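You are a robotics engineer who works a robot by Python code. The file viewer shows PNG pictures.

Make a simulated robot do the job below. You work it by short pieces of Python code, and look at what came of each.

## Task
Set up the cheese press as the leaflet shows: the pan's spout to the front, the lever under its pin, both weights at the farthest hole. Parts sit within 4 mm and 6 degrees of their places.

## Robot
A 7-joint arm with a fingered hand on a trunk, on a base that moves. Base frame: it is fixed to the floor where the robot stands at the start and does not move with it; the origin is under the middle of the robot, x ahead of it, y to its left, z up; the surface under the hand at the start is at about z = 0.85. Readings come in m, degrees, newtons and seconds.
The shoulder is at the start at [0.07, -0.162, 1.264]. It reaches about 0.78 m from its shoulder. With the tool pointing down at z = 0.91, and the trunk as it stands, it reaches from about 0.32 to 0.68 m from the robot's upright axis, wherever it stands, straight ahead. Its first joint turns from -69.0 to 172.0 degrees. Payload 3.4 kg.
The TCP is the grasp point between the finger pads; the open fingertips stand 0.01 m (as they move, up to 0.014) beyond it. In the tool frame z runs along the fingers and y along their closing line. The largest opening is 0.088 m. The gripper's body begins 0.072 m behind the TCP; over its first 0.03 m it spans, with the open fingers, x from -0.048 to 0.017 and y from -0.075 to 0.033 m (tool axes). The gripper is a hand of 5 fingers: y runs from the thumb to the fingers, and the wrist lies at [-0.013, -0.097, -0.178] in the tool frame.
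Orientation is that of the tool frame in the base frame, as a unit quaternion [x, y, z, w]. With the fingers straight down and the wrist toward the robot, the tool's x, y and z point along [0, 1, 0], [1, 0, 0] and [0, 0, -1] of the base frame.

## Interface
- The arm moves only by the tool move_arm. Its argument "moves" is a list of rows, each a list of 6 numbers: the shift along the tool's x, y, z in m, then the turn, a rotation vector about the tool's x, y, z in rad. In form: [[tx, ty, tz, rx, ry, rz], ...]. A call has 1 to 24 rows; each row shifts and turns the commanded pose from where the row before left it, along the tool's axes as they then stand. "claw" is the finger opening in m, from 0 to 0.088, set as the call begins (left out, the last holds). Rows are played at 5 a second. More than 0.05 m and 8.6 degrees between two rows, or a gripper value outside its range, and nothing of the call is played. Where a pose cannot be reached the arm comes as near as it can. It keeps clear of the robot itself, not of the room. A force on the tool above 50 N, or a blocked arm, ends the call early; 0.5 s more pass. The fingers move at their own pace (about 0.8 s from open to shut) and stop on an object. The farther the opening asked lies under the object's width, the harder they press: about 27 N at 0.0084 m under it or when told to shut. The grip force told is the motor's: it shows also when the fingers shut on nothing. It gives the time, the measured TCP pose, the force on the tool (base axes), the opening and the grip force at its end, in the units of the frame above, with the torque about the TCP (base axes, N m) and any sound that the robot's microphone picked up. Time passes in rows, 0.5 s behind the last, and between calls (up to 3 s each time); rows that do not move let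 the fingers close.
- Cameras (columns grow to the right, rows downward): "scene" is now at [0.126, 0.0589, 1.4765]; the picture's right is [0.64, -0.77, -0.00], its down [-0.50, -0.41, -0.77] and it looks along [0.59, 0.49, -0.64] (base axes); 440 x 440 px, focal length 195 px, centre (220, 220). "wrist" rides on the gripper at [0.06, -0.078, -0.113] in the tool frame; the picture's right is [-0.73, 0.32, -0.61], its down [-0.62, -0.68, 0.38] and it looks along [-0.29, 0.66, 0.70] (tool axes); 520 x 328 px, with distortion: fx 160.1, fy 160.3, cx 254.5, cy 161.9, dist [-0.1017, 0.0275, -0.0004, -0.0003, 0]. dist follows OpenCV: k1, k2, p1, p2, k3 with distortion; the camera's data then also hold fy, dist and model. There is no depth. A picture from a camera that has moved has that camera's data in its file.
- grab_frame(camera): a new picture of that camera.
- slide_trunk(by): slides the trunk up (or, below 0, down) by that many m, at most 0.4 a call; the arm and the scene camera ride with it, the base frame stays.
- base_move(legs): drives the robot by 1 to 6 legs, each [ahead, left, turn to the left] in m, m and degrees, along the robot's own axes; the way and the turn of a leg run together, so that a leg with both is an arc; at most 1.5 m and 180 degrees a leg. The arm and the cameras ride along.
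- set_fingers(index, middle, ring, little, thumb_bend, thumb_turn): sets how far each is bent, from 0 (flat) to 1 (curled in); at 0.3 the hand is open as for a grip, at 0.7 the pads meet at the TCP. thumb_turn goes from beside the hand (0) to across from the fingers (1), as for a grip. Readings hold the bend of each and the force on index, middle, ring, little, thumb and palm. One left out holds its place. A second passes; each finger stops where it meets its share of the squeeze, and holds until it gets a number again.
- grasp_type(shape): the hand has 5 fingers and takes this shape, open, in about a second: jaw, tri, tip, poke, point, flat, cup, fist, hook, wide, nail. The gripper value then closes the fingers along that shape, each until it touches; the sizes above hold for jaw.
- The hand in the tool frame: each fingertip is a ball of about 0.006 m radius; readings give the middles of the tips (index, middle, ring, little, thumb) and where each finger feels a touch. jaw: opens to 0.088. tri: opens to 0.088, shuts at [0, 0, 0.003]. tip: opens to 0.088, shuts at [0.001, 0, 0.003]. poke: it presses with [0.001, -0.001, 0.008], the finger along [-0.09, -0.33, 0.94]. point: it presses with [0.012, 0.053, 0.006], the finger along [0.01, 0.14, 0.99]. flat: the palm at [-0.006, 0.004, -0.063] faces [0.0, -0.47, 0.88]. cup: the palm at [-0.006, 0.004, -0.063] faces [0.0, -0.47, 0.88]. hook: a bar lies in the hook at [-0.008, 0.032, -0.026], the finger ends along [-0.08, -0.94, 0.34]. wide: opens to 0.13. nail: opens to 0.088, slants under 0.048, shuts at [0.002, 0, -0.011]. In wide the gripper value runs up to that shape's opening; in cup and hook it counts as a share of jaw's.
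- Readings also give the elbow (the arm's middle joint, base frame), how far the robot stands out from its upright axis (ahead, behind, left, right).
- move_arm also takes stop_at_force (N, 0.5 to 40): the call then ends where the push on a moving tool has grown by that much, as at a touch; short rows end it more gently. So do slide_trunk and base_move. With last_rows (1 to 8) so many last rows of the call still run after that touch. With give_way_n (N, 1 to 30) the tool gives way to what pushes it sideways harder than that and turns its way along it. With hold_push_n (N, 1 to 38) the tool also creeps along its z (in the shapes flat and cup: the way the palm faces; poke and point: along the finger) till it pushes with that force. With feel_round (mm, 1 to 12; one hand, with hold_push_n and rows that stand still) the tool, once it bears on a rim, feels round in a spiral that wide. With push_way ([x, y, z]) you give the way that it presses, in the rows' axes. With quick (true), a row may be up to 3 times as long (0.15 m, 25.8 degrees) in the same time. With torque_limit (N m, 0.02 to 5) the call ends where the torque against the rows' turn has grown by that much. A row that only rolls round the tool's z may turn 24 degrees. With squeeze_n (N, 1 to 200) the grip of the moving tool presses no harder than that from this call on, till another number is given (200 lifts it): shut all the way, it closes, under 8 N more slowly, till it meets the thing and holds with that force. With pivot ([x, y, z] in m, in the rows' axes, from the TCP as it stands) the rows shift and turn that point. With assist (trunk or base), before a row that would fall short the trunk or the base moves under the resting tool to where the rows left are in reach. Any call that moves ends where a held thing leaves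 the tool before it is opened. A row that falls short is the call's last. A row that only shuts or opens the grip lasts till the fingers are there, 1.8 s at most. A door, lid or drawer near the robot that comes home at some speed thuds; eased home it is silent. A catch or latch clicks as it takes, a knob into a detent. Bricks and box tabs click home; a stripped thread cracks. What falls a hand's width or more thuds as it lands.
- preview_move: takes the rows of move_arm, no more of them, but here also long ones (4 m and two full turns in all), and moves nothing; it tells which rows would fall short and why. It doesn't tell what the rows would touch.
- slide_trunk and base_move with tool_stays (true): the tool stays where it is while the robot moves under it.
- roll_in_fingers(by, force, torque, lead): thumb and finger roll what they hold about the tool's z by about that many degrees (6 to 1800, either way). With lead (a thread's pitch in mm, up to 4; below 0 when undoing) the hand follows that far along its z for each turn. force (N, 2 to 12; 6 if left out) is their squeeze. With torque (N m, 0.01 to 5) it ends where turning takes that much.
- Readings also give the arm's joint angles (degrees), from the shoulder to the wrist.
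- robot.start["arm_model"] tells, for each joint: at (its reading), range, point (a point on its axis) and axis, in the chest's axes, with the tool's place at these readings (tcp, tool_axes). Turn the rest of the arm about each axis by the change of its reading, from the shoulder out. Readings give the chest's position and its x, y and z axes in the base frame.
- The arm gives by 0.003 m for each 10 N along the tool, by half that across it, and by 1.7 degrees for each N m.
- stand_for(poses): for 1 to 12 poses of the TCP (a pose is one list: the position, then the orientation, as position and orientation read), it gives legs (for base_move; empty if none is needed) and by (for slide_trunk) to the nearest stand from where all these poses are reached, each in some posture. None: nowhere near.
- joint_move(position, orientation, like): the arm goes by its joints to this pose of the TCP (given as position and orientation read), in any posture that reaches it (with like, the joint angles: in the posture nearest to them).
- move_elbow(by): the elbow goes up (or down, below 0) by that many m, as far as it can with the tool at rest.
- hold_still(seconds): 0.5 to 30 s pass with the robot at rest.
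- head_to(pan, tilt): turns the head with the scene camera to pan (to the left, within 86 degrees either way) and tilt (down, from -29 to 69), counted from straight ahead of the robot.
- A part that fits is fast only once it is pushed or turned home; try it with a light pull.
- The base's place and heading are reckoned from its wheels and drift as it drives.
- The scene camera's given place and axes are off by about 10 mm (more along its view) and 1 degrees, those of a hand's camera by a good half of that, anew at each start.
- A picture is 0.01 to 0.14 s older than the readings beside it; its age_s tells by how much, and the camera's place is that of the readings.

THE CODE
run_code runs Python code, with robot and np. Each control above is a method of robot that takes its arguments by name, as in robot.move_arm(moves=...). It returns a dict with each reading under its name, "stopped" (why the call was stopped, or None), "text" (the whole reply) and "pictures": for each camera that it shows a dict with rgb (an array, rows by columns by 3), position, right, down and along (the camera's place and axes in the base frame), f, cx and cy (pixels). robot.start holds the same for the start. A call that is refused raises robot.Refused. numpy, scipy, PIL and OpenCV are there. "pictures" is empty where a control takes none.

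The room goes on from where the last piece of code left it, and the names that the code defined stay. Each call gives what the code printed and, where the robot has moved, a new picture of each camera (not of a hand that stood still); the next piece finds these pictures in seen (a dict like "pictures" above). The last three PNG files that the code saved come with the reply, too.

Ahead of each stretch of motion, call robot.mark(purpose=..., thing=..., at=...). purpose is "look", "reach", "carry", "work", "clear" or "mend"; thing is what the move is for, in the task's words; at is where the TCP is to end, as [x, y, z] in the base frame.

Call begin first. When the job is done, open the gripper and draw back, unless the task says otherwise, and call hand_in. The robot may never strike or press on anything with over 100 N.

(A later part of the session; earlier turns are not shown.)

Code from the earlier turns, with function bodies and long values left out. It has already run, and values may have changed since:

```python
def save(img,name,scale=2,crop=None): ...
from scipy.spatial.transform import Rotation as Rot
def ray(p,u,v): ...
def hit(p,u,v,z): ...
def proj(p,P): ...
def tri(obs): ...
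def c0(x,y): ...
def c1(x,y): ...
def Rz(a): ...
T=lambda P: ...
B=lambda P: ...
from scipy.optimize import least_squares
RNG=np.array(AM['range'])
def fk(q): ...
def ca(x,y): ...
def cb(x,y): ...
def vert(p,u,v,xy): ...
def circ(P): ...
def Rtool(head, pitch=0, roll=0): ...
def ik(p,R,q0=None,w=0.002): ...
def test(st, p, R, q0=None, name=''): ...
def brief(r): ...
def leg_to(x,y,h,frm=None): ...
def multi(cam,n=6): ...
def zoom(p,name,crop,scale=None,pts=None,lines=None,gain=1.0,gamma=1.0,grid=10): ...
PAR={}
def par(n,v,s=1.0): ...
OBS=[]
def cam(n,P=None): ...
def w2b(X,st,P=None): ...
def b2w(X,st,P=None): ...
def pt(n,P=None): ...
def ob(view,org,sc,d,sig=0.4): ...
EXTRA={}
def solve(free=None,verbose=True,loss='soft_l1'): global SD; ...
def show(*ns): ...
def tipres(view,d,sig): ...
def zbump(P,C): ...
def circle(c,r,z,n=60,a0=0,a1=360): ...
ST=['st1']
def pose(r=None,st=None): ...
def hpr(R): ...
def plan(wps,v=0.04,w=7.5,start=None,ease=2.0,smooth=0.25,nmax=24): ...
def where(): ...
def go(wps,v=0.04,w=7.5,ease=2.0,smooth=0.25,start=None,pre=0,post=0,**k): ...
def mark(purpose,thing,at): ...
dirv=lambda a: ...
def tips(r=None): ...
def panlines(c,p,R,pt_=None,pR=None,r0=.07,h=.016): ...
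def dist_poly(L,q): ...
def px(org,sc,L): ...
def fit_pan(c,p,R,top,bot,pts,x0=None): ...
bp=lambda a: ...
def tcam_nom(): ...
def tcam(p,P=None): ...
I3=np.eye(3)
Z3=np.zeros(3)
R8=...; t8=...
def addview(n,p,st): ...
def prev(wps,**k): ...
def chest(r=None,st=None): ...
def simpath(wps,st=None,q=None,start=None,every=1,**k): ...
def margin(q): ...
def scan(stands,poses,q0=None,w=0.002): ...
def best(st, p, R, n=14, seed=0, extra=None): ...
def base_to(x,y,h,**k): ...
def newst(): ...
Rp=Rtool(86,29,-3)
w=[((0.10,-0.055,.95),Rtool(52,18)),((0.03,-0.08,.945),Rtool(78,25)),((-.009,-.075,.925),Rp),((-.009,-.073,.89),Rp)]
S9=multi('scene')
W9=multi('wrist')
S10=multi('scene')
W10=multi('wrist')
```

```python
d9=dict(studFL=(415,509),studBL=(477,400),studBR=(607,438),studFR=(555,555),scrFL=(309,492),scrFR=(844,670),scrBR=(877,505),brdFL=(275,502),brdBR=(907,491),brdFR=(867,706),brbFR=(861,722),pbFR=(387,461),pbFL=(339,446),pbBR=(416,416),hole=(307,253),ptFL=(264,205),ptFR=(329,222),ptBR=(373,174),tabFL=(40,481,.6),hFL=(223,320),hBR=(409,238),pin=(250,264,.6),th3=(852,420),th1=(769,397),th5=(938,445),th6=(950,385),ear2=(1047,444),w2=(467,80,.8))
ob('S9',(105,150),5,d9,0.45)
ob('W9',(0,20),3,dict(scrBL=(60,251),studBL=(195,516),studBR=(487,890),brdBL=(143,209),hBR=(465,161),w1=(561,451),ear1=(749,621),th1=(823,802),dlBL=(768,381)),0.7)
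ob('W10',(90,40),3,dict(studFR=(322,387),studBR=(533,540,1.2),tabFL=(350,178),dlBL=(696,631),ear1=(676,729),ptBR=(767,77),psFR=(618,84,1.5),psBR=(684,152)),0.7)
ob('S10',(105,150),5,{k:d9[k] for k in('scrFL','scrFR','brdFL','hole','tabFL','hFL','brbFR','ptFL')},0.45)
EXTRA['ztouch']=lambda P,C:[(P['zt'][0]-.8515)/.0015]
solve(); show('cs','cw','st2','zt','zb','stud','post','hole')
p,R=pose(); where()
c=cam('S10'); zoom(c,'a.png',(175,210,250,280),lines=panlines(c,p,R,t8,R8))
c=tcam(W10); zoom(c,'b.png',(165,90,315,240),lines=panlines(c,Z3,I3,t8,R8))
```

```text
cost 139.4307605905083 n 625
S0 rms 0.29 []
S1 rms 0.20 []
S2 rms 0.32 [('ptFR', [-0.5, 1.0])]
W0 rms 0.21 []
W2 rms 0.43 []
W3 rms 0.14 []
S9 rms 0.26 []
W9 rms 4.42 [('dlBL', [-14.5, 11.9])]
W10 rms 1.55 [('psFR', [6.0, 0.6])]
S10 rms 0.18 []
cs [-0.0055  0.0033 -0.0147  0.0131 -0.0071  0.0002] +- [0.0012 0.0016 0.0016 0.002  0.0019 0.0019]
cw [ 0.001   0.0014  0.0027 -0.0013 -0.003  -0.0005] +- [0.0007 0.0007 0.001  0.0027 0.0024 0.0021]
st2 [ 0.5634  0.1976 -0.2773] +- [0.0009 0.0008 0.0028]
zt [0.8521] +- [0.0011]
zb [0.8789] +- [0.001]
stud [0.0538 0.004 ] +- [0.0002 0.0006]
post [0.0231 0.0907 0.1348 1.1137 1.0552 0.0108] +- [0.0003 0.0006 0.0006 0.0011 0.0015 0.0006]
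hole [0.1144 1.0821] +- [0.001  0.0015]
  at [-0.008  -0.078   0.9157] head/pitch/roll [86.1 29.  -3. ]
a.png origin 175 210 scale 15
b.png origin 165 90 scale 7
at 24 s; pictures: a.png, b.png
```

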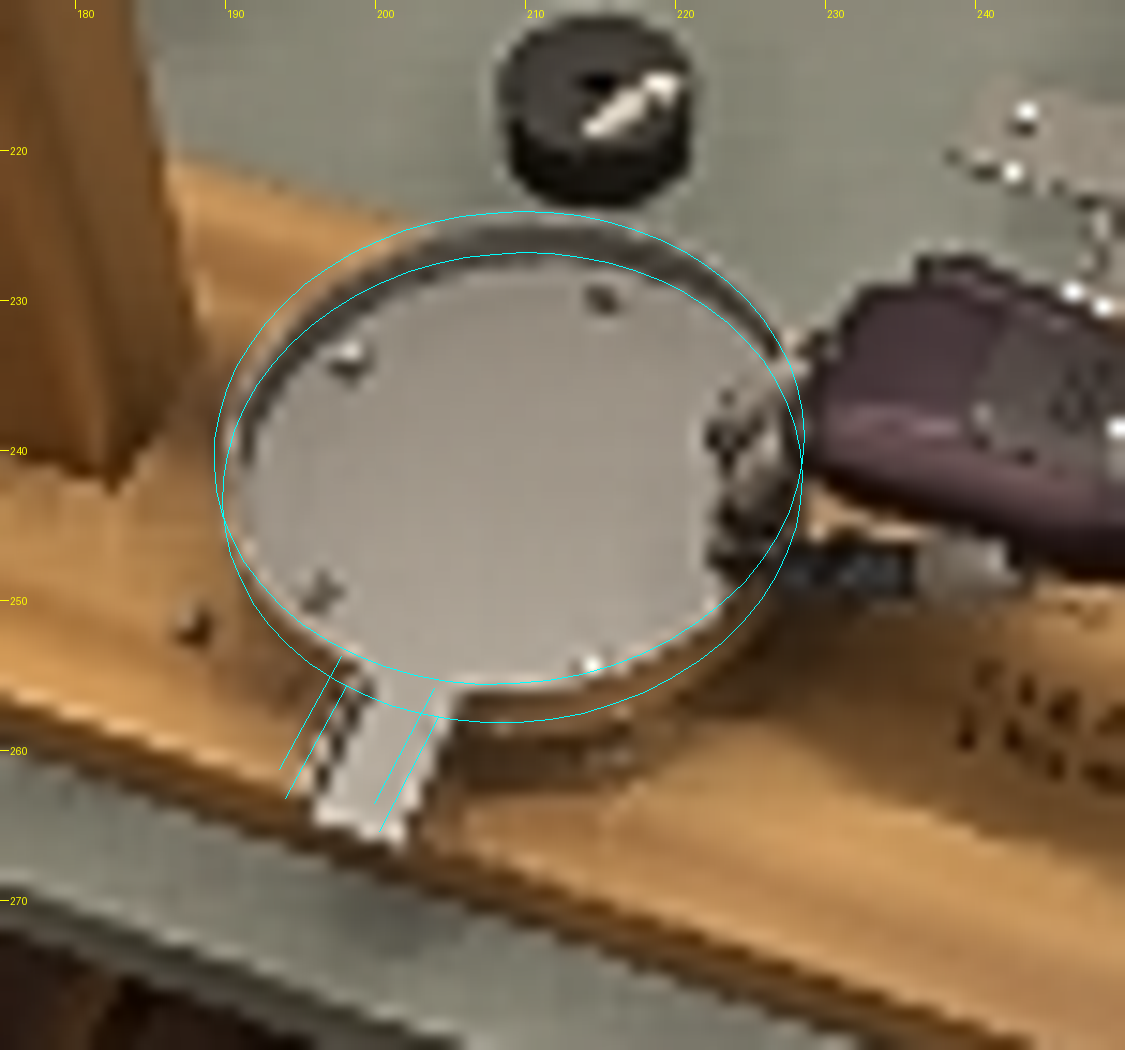

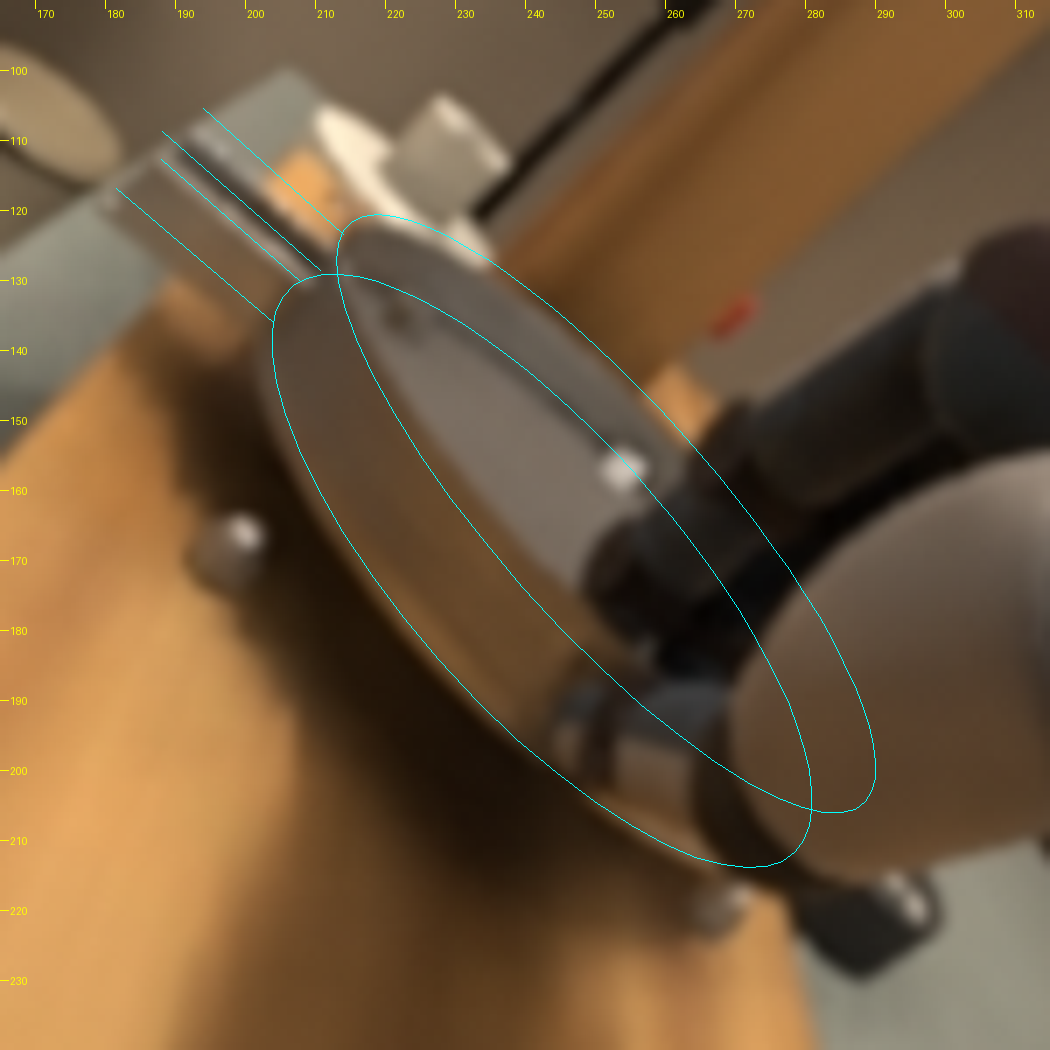

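```python
OBS[:]=[o for o in OBS if (o[0],o[1]) not in(('W9','dlBL'),('W10','psFR'))]
solve(verbose=False)
def fit(params,resid,verbose=True):
    names=list(params); v0=[np.atleast_1d(np.array(params[n][0],float)) for n in names]; sg=[np.broadcast_to(np.array(params[n][1],float),v.shape) for n,v in zip(names,v0)]
    idx=np.cumsum([0]+[len(v) for v in v0]); x0=np.concatenate(v0); sg=np.concatenate(sg)
    U=lambda x:{n:(x[idx[i]:idx[i+1]] if idx[i+1]-idx[i]>1 else x[idx[i]]) for i,n in enumerate(names)}
    f=lambda x:np.concatenate([np.ravel(a) for a in resid(U(x))]+[(x-x0)/sg])
    s=least_squares(f,x0,x_scale=sg,loss='soft_l1',f_scale=2); sd=U(np.sqrt(np.diag(np.linalg.inv(s.jac.T@s.jac)))); P=U(s.x)
    if verbose:
        for n in names: print(' ',n,np.round(P[n],4),'+-',np.round(sd[n],4))
        print('  res',[np.round(np.ravel(a),1).tolist() for a in resid(P)])
    return P
def TF(x):  # x: position, yaw, tilt about x, tilt about y (degrees)
    Rr=Rot.from_rotvec(np.radians([x[4],x[5],0])).as_matrix()@Rz(x[3]); return lambda l:np.array(x[:3])+np.atleast_2d(l)@Rr.T
def cres(c,L,q,s): return dist_poly(proj(c,L),q)/s
def pres(c,X,q,s): return (proj(c,X)-q)/s
cS,cW,c3,c4=cam('S10'),cam('W10'),cam('W3'),cam('W4'); zt=PAR['zt'][0]; zb=PAR['zb'][0]
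def res(P):
    r0,h,sw,sl,sh,rb=P['shape']; F=TF(P['x']); G=TF([*P['x0'][:2],zt,P['x0'][2],0,0]); top=circle((0,0),r0,h,120); bot=circle((0,0),r0,0,120); bp=lambda a:np.r_[rb*dirv(a)[:2],.0055]
    a,b,d,e=(175,210),(165,90),(170,90),(175,70)
    return [cres(cS,F(top),px(a,15,[(232,440),(270,345),(370,268),(460,230),(540,221),(660,245),(750,305),(520,690),(620,670),(700,615)]),.4),
      cres(cS,F(bot),px(a,15,[(520,727),(620,705)]),.8),
      pres(cS,F([bp(-36),bp(-108),bp(180)]),px(a,15,[(321,594),(349,360),(602,299)]),.4),
      pres(cS,F([(sl,-sw+.001,.002),(sl,sw-.001,.002)]),px(a,15,[(313,818),(400,846)]),.6),
      cres(cW,F(top),px(b,7,[(375,222),(450,250),(530,295),(620,370),(675,435)]),.7),
      cres(cW,F(bot),px(b,7,[(258,365),(285,460),(345,565),(430,670),(530,757),(650,835)]),.7),
      pres(cW,F([bp(-36),bp(-108),(sl,sw,0),(sl,-sw,sh)]),px(b,7,[(405,318),(618,472),(92,212),(203,128)]),1.0),
      cres(c3,G(top),px(d,6,[(250,198),(330,168),(420,184),(500,230),(570,290)]),.5),cres(c3,G(bot),px(d,6,[(141,400),(160,500),(210,595),(290,685),(380,740)]),.5),
      pres(c3,G([bp(-36),bp(36),(sl,sw,0),(sl,-sw,sh),(sl,sw,sh)]),px(d,6,[(321,241),(218,454),(20,235),(97,133),(42,203)]),.8),
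      cres(c4,G(top),px(e,6,[(330,178),(400,158),(480,180),(570,230),(660,312)]),.5),cres(c4,G(bot),px(e,6,[(212,400),(232,500),(285,605),(360,705)]),.5),
      pres(c4,G([bp(-36),(sl,sw,0),(sl,-sw,sh),(sl,sw,sh)]),px(e,6,[(396,243),(66,208),(165,97),(100,160)]),.8)]
P=fit(dict(x=([0,0,zb+.025,180,0,0],[.02,.02,.02,10,10,10]),x0=([.327,.19,109.5],[.01,.01,5]),shape=([.07,.016,.0115,.1,.013,.057],.003)),res)
PANP=P; where(); print('zb',zb)
```

```text
x [ -0.001   -0.0089   0.8996 180.6021  -0.099   -1.7713] +- [0.0005 0.0007 0.0005 0.6384 0.3956 0.4879]
  x0 [  0.3249   0.1913 109.3693] +- [0.0005 0.0004 0.4891]
  shape [0.0675 0.0171 0.0116 0.0965 0.0129 0.0561] +- [0.0004 0.0006 0.0006 0.0005 0.0008 0.0006]
  res [[0.3, 0.8, -0.2, 0.7, 1.1, 1.3, 1.5, -1.0, -0.9, -2.5], [-0.7, -0.9], [-0.9, -0.9, -0.5, 0.3, 0.1, 0.3], [-0.0, -0.8, 0.1, -0.7], [0.8, -0.2, 0.7, 0.5, -1.0], [0.8, 0.5, 0.5, 0.6, -0.1, 0.2], [0.8, -0.3, 0.9, -1.8, 1.7, 1.4, -1.5, 0.3], [-0.6, -0.0, -1.4, -2.9, -2.5], [0.2, -1.0, -2.1, -1.4, -0.1], [0.4, -0.4, -0.2, -0.6, -0.7, 0.9, -0.3, -0.4, -1.1, -0.8], [0.7, 1.5, -0.4, -0.2, 0.3], [1.4, 1.0, -0.3, 0.6], [0.7, 0.3, 1.1, 0.9, -0.9, -0.3, 0.1, -0.6]]
  at [-0.0081 -0.0781  0.9157] head/pitch/roll [86.1 29.  -3. ]
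zb 0.8788913185564022
at 24 s; pictures: none, as the robot has not moved
```

```python
p,R=pose(); pc=np.array(PANP['x'][:3]); dR=Rz(-0.6)@Rot.from_euler('y',1.5,degrees=True).as_matrix()
def held(target,dR=I3): return np.array(target)+dR@(p-pc), dR@R
w=[held((0,0,zb+.010),dR),held((0,0,zb-.004),dR)]
prev(w,v=0.006,ease=1,smooth=0.1)
r=go(w,v=0.006,ease=1,smooth=0.1,stop_at_force=3.5)
print(r['fingertips'])
S11=multi('scene'); W11=multi('wrist'); addview('S11',S11,'st2'); addview('W11',W11,'st2')
def panw(c,x):
    r0,h,sw,sl,sh,rb=PANP['shape']; F=TF(x)
    return [proj(c,F(l)) for l in [circle((0,0),r0,0),circle((0,0),r0,h)]+[np.array([[r0,s*sw,z],[sl,s*sw,z]]) for s in(-1,1) for z in (0,sh)]]
zoom(cam('S11'),'a.png',(175,210,250,280),lines=panw(cam('S11'),[0,0,zb,180,0,0]))
zoom(cam('W11'),'b.png',(165,90,315,240),lines=panw(cam('W11'),[0,0,zb,180,0,0]))
```

```text
6 rows: every row is in reach
stopped: None | time 25.8 | position [0.5371, 0.1327, 0.8932] | force [0.5, 0.5, -1.9] | wrist_torque [-0.03, 0.05, 0.01] | width 0.0001 | grip_force 26.6 | finger forces [12.5, 15.8, 0.0, 0.0, 27.4, 0.1] | joint angles [29.2, 64.5, -65.8, 99.5, -158.0, -3.6, -145.4] | elbow [0.3631, -0.2246, 1.1331] | robot x, y, heading [0.0206, 0.0812, 28.1] | trunk travel left (down, up) [-0.75, 0.19]
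   extra: {'touch': [[0.0073, 0.0031, -0.0005], [-0.0078, 0.0007, 0.0026], None, None, [0.0007, -0.0015, 0.0027]], "joints allow a turn about the tool's z of": [50.0, -60.0]}
  at [-0.0077 -0.0698  0.8932] head/pitch/roll [84.9 29.2 -1.7]
[[0.0074, 0.0052, 0.0031], [-0.0076, 0.0032, 0.0028], [-0.0206, -0.003, -0.0547], [-0.0311, -0.0039, -0.0594], [0.0006, -0.0043, 0.0011]]
a.png origin 175 210 scale 15
b.png origin 165 90 scale 7
at 26 s; pictures: scene, wrist, a.png, b.png
```

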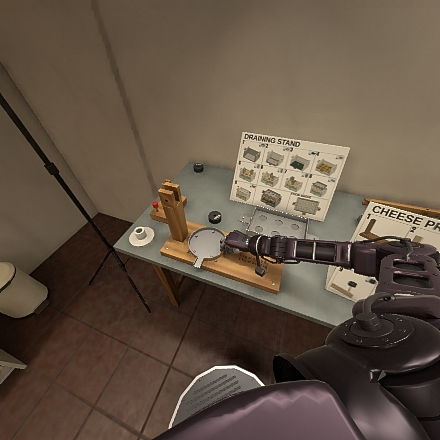

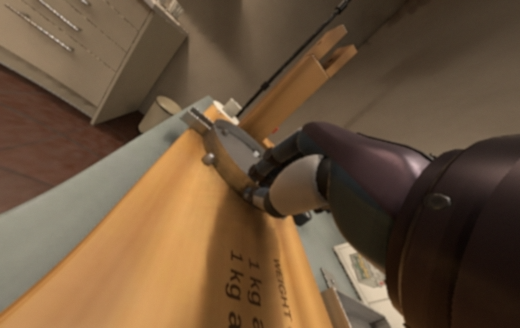

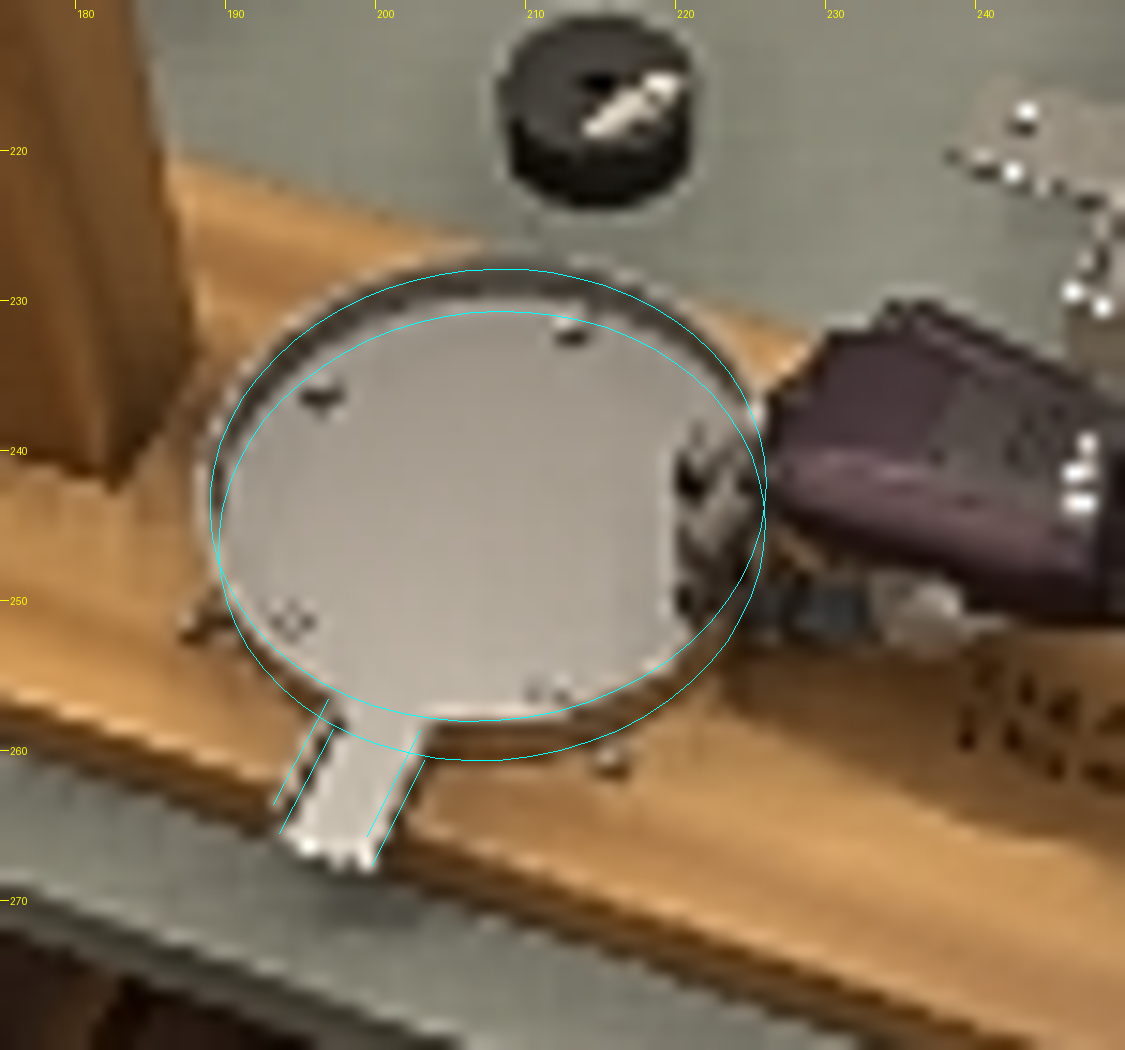

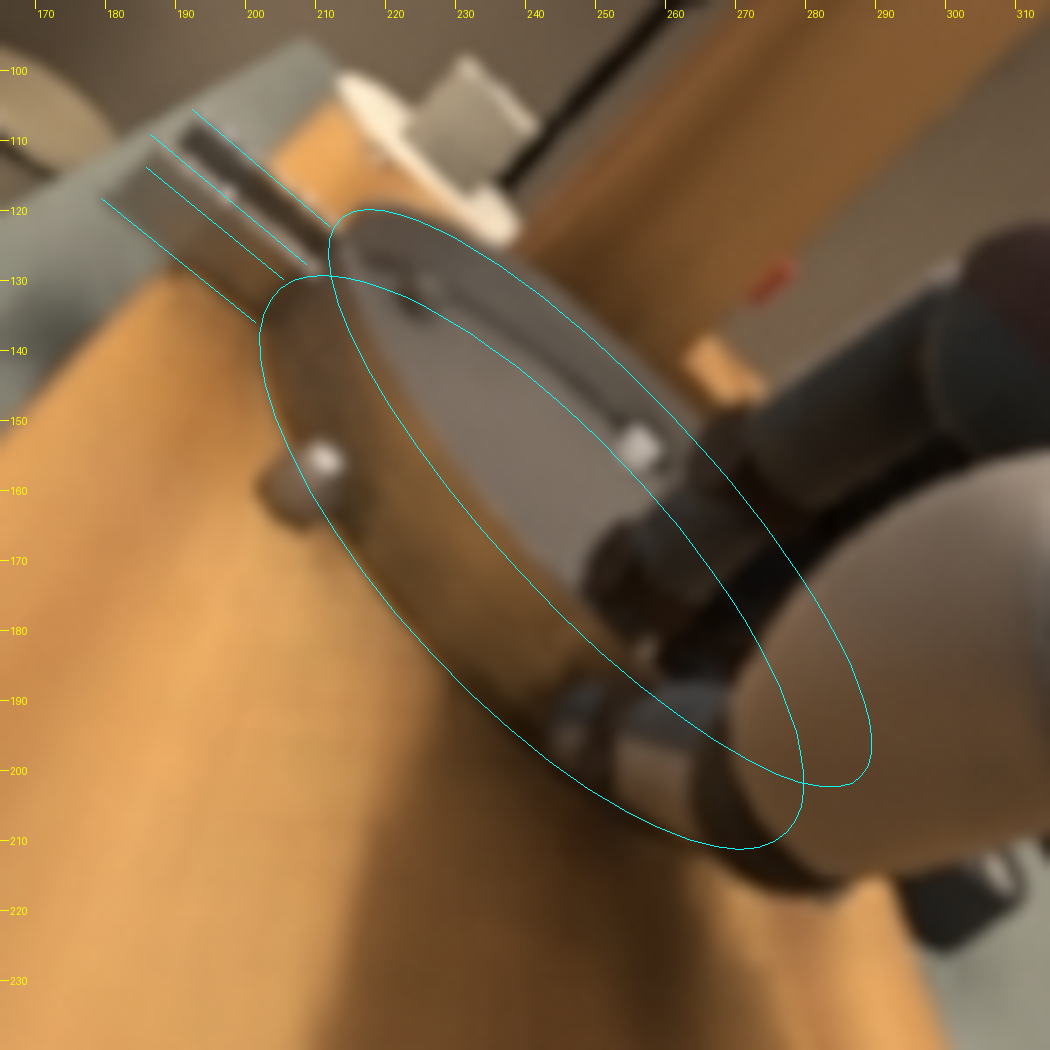

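```python
p,R=pose()
up=[(p+[0,0,.03],None,0.02),((0.0,-0.085,1.02),Rtool(70,15)),((0.06,-0.12,1.18),Rtool(44,0))]
prev(up,v=0.045); 
mark("clear","pan",(0.06,-0.12,1.18))
r=robot.move_arm(moves=[list(R.T@[0,0,-.001])+[0,0,0],[0]*6],claw=0.013); brief(r); print(r['fingertips'])
```

```text
10 rows: every row is in reach
stopped: None | time 26.6 | position [0.5367, 0.1337, 0.8916] | force [0.6, 1.6, 3.6] | wrist_torque [0.03, 0.02, -0.01] | width 0.0133 | grip_force 0.1 | finger forces [0.1, 0.0, 0.0, 0.0, 3.8, 0.0] | joint angles [29.1, 64.3, -65.7, 99.1, -158.1, -3.9, -145.5] | elbow [0.3668, -0.2244, 1.1291] | robot x, y, heading [0.0206, 0.0811, 28.1] | trunk travel left (down, up) [-0.75, 0.19]
   extra: {'touch': [None, None, None, None, [0.0028, -0.009, 0.008]], "joints allow a turn about the tool's z of": [50.0, -60.0]}
[[0.0072, 0.0115, 0.0021], [-0.0082, 0.0119, 0.0032], [-0.0214, -0.0049, -0.0532], [-0.0309, -0.0053, -0.0574], [0.0001, -0.0078, 0.001]]
at 27 s; pictures: scene, wrist
```

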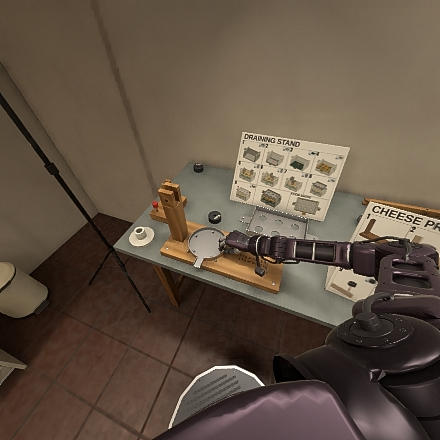

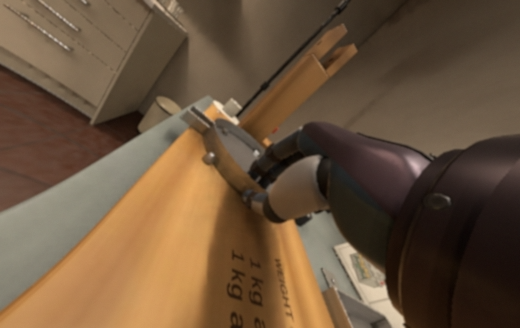

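```python
p,R=pose()
r=go([(p+[0,0,.03],None,0.02),((0.0,-0.085,1.02),Rtool(70,15)),((0.06,-0.12,1.18),Rtool(44,0))],v=0.045)
S12=multi('scene'); W12=multi('wrist'); addview('S12',S12,'st2'); addview('W12',W12,'st2')
zoom(cam('S12'),'a.png',(175,210,250,280),lines=panw(cam('S12'),[0,0,zb,180,0,0]))
zoom(cam('W12'),'b.png',(0,60,260,328),lines=panw(cam('W12'),[0,0,zb,180,0,0]),pts=proj(cam('W12'),[pt('stud'+k) for k in('FL','FR','BL','BR')]))
mark("look","mould",(0.06,-0.12,1.18))
r=robot.head_to(pan=-75,tilt=45); brief(r)
```

```text
stopped: None | time 29.3 | position [0.5929, 0.0675, 1.1811] | force [0.4, -1.1, 1.3] | wrist_torque [-0.02, -0.01, 0.03] | width 0.0133 | grip_force 0.1 | finger forces [0.1, 0.1, 0.0, 0.0, 0.0, 0.0] | joint angles [80.9, 69.5, -62.0, 113.5, -109.9, 82.0, -137.8] | elbow [0.4125, -0.2115, 1.2712] | robot x, y, heading [0.0205, 0.0811, 28.1] | trunk travel left (down, up) [-0.75, 0.19]
   extra: {"joints allow a turn about the tool's z of": [60.0, -20.0]}
  at [ 0.0638 -0.1172  1.1811] head/pitch/roll [43.6 -0.5  0.4]
a.png origin 175 210 scale 15
b.png origin 0 60 scale 4
stopped: None | time 30.9 | position [0.5926, 0.0679, 1.1814] | force [-0.1, 0.0, 0.4] | wrist_torque [0.01, 0.0, -0.01] | width 0.0133 | grip_force 0.0 | finger forces [0.1, 0.0, 0.0, 0.0, 0.0, 0.0] | joint angles [83.4, 69.9, -65.1, 113.6, -109.5, 80.9, -137.4] | elbow [0.4104, -0.2157, 1.2782] | robot x, y, heading [0.0206, 0.0811, 28.1] | trunk travel left (down, up) [-0.766, 0.174]
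at 31 s; pictures: scene, wrist, a.png, b.png
```

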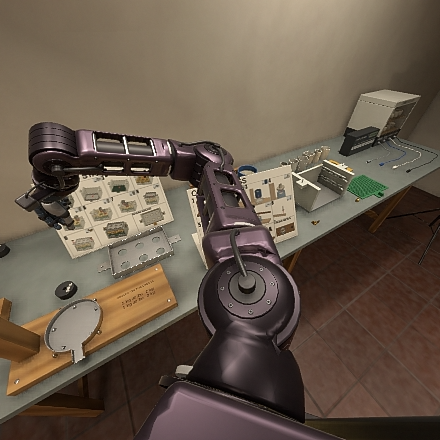

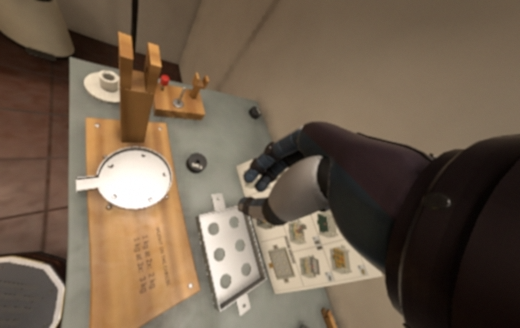

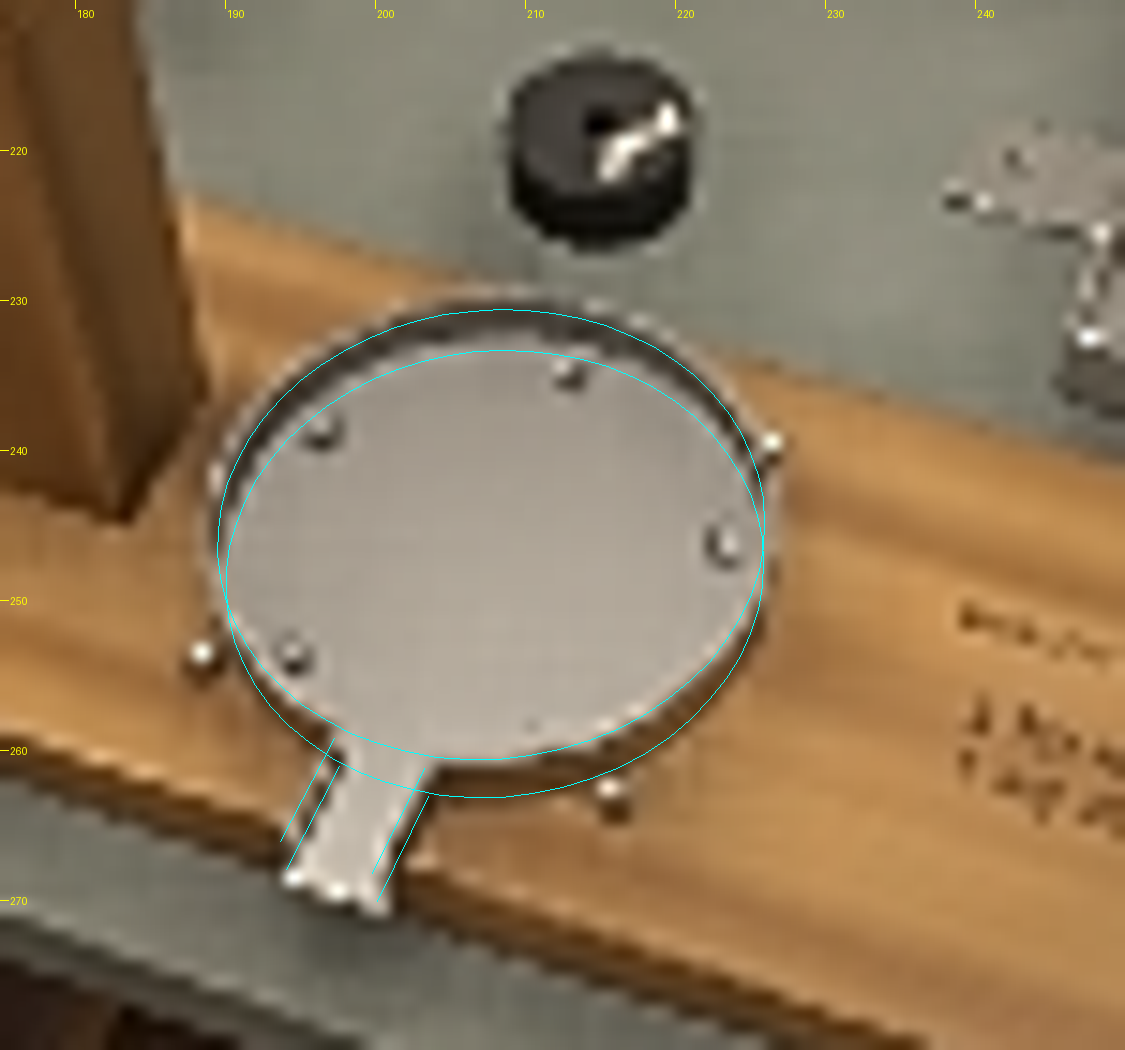

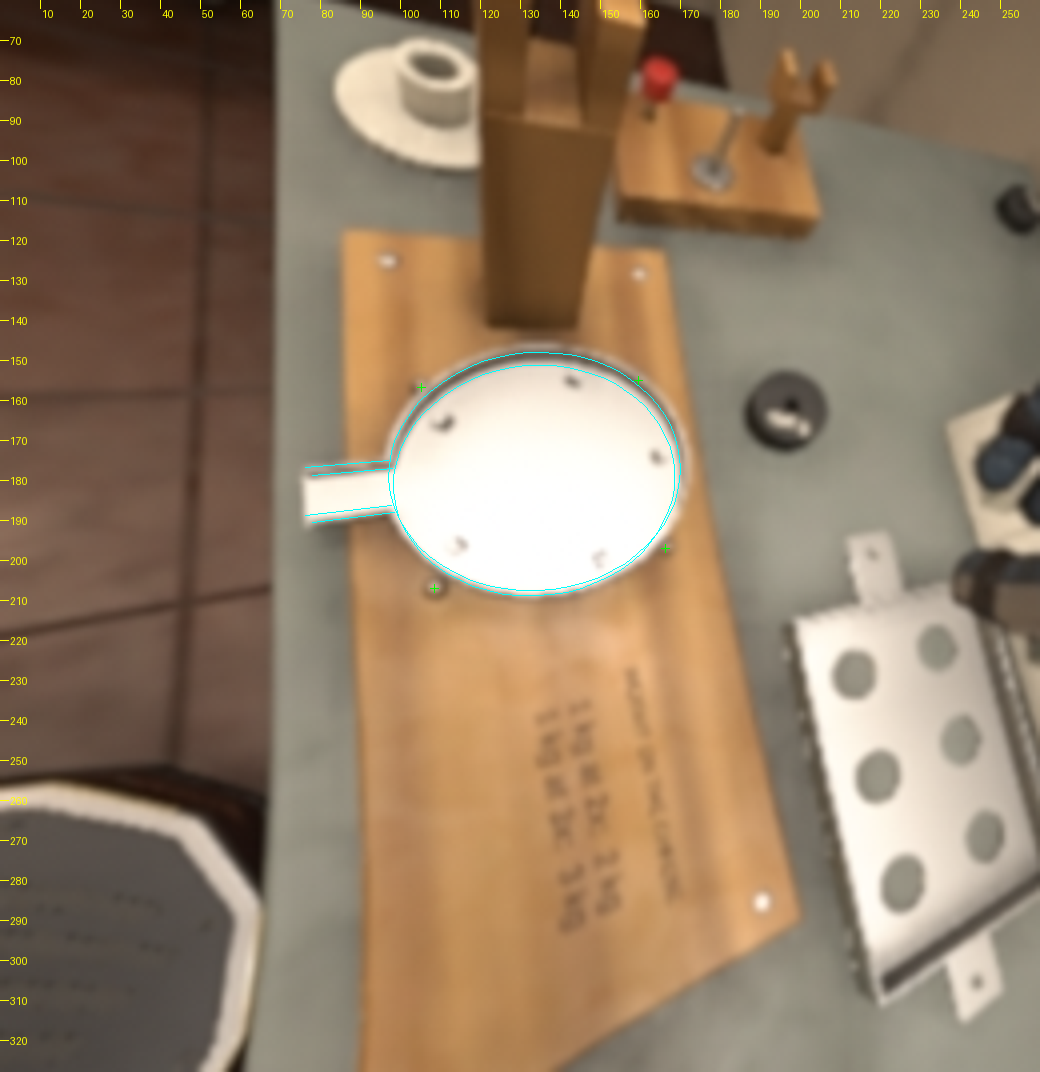

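```python
S13=multi('scene'); addview('S13',S13,'st2')
ob('W12',(0,60),4,dict(scrFL=(387,260),scrBL=(639,273),scrBR=(762,902),brdFL=(341,229),brdBL=(666,251),brdBR=(802,917),pbFR=(486,327),pbBR=(579,329),psFR=(480,112),psBR=(616,136),studFR=(435,588),w1=(791,404),th1=(854,675),th2=(937,648),th3=(878,775),th4=(960,739),th5=(902,883),th6=(985,836),ear1=(872,554),ear2=(977,982),hFR=(616,197),hBR=(821,213),pin=(659,70),peg=(738,111)),0.6)
zoom(cam('S13'),'a.png',(225,130,400,260))
zoom(cam('S13'),'b.png',(0,220,200,410))
solve()
```

```text
a.png origin 225 130 scale 7
b.png origin 0 220 scale 5
cost 73.65988046123833 n 699
S0 rms 0.29 []
S1 rms 0.20 []
S2 rms 0.32 [('ptFR', [-0.6, 1.0])]
W0 rms 0.18 []
W2 rms 0.42 []
W3 rms 0.13 []
S9 rms 0.26 []
W9 rms 0.34 []
W10 rms 0.38 []
S10 rms 0.18 []
W12 rms 0.34 []
at 31 s; pictures: a.png, b.png
```

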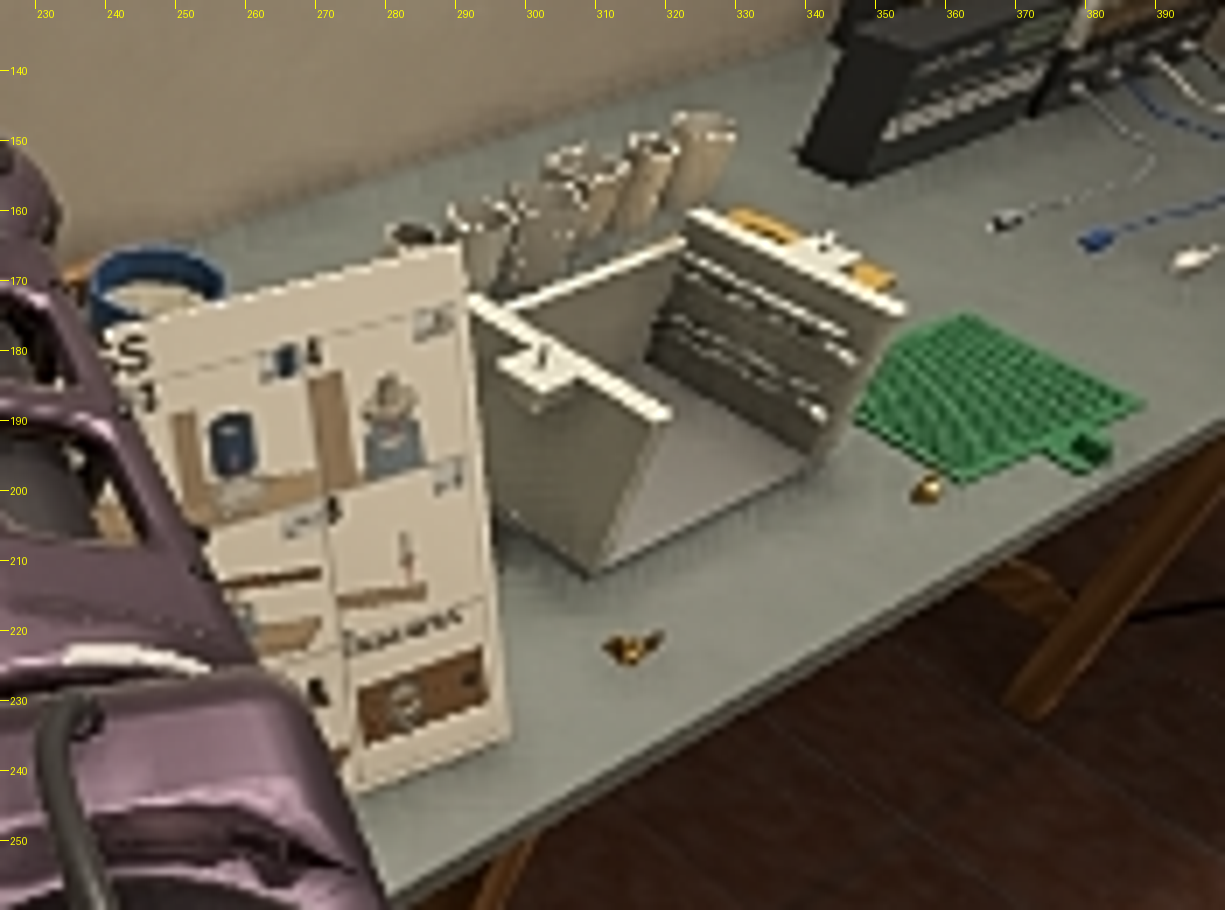

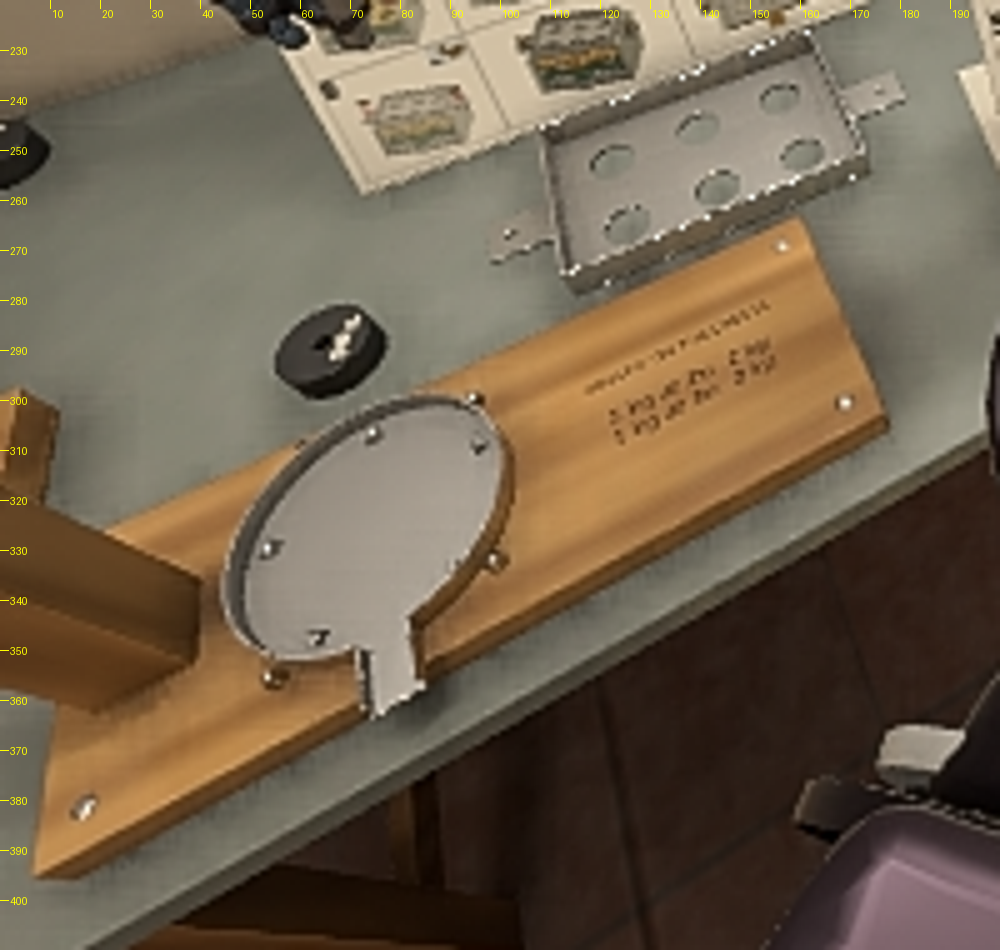

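```python
ob('S13',(0,220),5,dict(scrFL=(84,808),scrFR=(845,402),scrBR=(783,245),brdBR=(802,218),studFL=(274,679),studFR=(496,560),pbFR=(194,663),pbBR=(201,582),w1=(324,343),th1=(627,223),th2=(612,159),th3=(717,187),th4=(697,126),th5=(802,155),th6=(779,97),dlBL=(364,195),brdFL=(32,876)),0.45)
ob('S13',(225,130),7,dict(clTR=(460,246),clBR=(511,738),mould=(157,278,.8),clTL=None) if False else dict(clTR=(460,246),clBR=(511,738),mould=(157,278,.8)),0.45)
ob('W0',(0,0),2.5,dict(mould=(869,689,1.2),clTL=(708,592),clBL=(328,760),clKL=(533,577)),0.8)
ob('S1',(0,130),3,dict(clTL=(628,240),clBL=(648,498),lvL=(672,224)),0.6)
EXTRA['zcl']=lambda P,C:[(P['p_clTR'][2]-P['p_clTL'][2])/.001,(P['p_clBR'][2]-P['p_clBL'][2])/.001,(P['p_clKL'][2]-P['zt'][0])/.002,(P['p_lvL'][2]-P['zt'][0]-.02)/.005]
solve(); show('clTL','clTR','clBL','clBR','clKL','mould','lvL','zt','zb','cs','cw')
c=cam('S13'); zt=PAR['zt'][0]
for n,(x,y) in dict(boxFL=(590,578),boxFR=(820,468),nut=(632,650),nut2=(927,490),cup=(415,235)).items(): print(n,hit(c,225+x/7,130+y/7,zt))
print('box top',vert(c,225+668/7,130+412/7,hit(c,225+590/7,130+578/7,zt)))
print('cup top',hit(c,225+415/7,130+235/7,.93),hit(c,225+480/7,130+215/7,.93), 'leg',hit(c,225+1035/7,130+720/7,0))
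print(hit(cam('W0'),860/2.5,635/2.5,.865))
```

```text
cost 80.44092178256736 n 778
S0 rms 0.29 []
S1 rms 0.19 []
S2 rms 0.32 [('ptFR', [-0.6, 1.0])]
W0 rms 0.19 []
W2 rms 0.43 []
W3 rms 0.14 []
S9 rms 0.26 []
W9 rms 0.37 []
W10 rms 0.40 []
S10 rms 0.17 []
W12 rms 0.34 []
S13 rms 0.25 []
p_clTL [ 0.1364 -0.4346  1.1141] +- [0.0029 0.0024 0.0033]
p_clTR [ 0.0796 -0.8501  1.1141] +- [0.0051 0.0064 0.0034]
p_clBL [-0.0126 -0.417   0.8583] +- [0.001  0.0016 0.0037]
p_clBR [-0.0699 -0.8299  0.8583] +- [0.003  0.0046 0.0038]
p_clKL [ 0.1756 -0.4418  0.852 ] +- [0.0022 0.0023 0.0023]
p_mould [ 0.3583 -0.8662  0.9503] +- [0.0105 0.013  0.0088]
p_lvL [ 0.4876 -0.5789  0.872 ] +- [0.0091 0.0042 0.0051]
zt [0.852] +- [0.0011]
zb [0.879] +- [0.001]
cs [-0.0061  0.0029 -0.0145  0.0125 -0.0064  0.0002] +- [0.001  0.0015 0.0013 0.0018 0.0016 0.0016]
cw [ 0.0008  0.0012  0.0025 -0.0022 -0.0019 -0.0004] +- [0.0007 0.0007 0.0009 0.0023 0.0019 0.0018]
boxFL [ 0.0105 -0.9942  0.852 ]
boxFR [ 0.0073 -1.2424  0.852 ]
nut [-0.0527 -0.962   0.852 ]
nut2 [-0.0506 -1.2867  0.852 ]
cup [ 0.4332 -1.2359  0.852 ]
box top [ 0.007  -0.996   0.9934]
cup top [ 0.3345 -1.1173  0.93  ] [ 0.3316 -1.1894  0.93  ] leg [-0.0209 -2.2787  0.    ]
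[ 0.5146 -0.9672  0.865 ]
at 31 s; pictures: none, as the robot has not moved
```

```python
for st in [(-.41,-.95,40,1.28),(-.41,-.95,30,1.28),(-.40,-.90,40,1.28)]:
    for Rp_ in (Rtool(30,0),Rtool(30,10),Rtool(45,5)):
        q,e,el=best(st,(.358,-.866,.935),Rp_); print(st,hpr(Rp_),np.round(q),'m %.0f e %.4f'%(margin(q),e),el.round(2))
mark("reach","mould",(0.148,-0.846,1.18))
r=base_to(-0.40,-0.95,40)
r=robot.head_to(pan=-30,tilt=42); brief(r)
S14=multi('scene'); W14=multi('wrist'); addview('S14',S14,ST[0]); addview('W14',W14,ST[0])
```

```text
(-0.41, -0.95, 40, 1.28) [30. -0.  0.] [  72.   43.  -95.   35.  -90.   30. -172.] m 0 e 0.0024 [ 0.05 -1.02  1.2 ]
(-0.41, -0.95, 40, 1.28) [30. 10.  0.] [  73.   48. -105.   44.  -90.   16. -165.] m 7 e 0.0000 [ 0.05 -1.05  1.21]
(-0.41, -0.95, 40, 1.28) [45.  5.  0.] [  75.   49. -108.   47.  -90.   16. -172.] m 0 e 0.0061 [ 0.05 -1.05  1.21]
(-0.41, -0.95, 30, 1.28) [30. -0.  0.] [  73.   27.  -99.   26.  -90.   28. -172.] m 0 e 0.0065 [ 0.02 -1.01  1.19]
(-0.41, -0.95, 30, 1.28) [30. 10.  0.] [  72.   31.  -99.   32.  -90.   19. -172.] m 0 e 0.0017 [ 0.03 -1.04  1.19]
(-0.41, -0.95, 30, 1.28) [45.  5.  0.] [  76.   33. -110.   39.  -90.   16. -172.] m 0 e 0.0090 [ 0.03 -1.05  1.2 ]
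(-0.4, -0.9, 40, 1.28) [30. -0.  0.] [  71.   53.  -96.   46.  -90.   29. -172.] m 0 e 0.0013 [ 0.05 -1.03  1.21]
(-0.4, -0.9, 40, 1.28) [30. 10.  0.] [  76.   56. -113.   54.  -91.   12. -161.] m 11 e 0.0000 [ 0.05 -1.04  1.22]
(-0.4, -0.9, 40, 1.28) [45.  5.  0.] [  77.   57. -112.   55.  -90.   14. -172.] m 0 e 0.0052 [ 0.05 -1.05  1.23]
leg [-0.394 -0.573 -3.961]
stopped: None | time 34.9 | position [0.4905, -0.6634, 1.1824] | force [1.2, 0.1, 0.5] | wrist_torque [0.01, -0.04, 0.02] | width 0.0133 | grip_force 0.1 | finger forces [0.0, 0.0, 0.1, 0.1, 0.1, 0.0] | joint angles [83.4, 69.8, -65.1, 113.6, -109.5, 81.0, -137.4] | elbow [0.2883, -0.9317, 1.2792] | robot x, y, heading [-0.0757, -0.6129, 24.2] | trunk travel left (down, up) [-0.766, 0.174]
  at [ 0.1652 -0.8481  1.1824] head/pitch/roll [39.6 -0.4  0.2]
stopped: None | time 36.4 | position [0.4897, -0.6653, 1.1806] | force [-0.3, 0.3, 0.8] | wrist_torque [0.0, -0.02, 0.02] | width 0.0133 | grip_force 0.1 | finger forces [0.0, 0.0, 0.1, 0.0, 0.0, 0.1] | joint angles [83.4, 69.9, -65.1, 113.6, -109.5, 80.9, -137.4] | elbow [0.286, -0.935, 1.2782] | robot x, y, heading [-0.0756, -0.6129, 24.2] | trunk travel left (down, up) [-0.766, 0.174]
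at 36 s; pictures: scene, wrist
```

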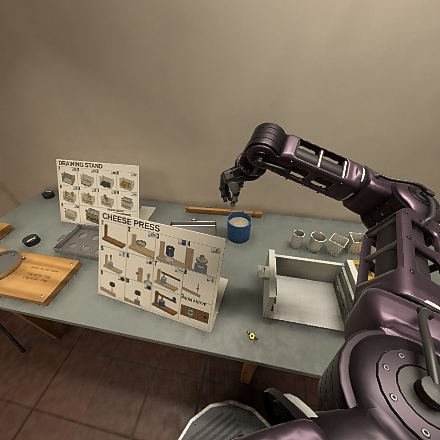

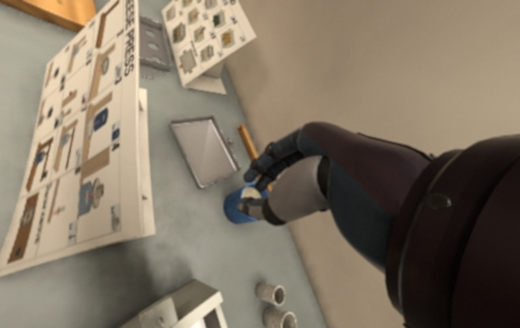

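```python
zoom(cam('S14'),'a.png',(90,195,275,345))
zoom(cam('S14'),'b.png',(0,150,150,315))
zoom(cam('W14'),'c.png',(0,0,300,328))
```

```text
a.png origin 90 195 scale 7
b.png origin 0 150 scale 6
c.png origin 0 0 scale 3
at 36 s; pictures: a.png, b.png, c.png
```

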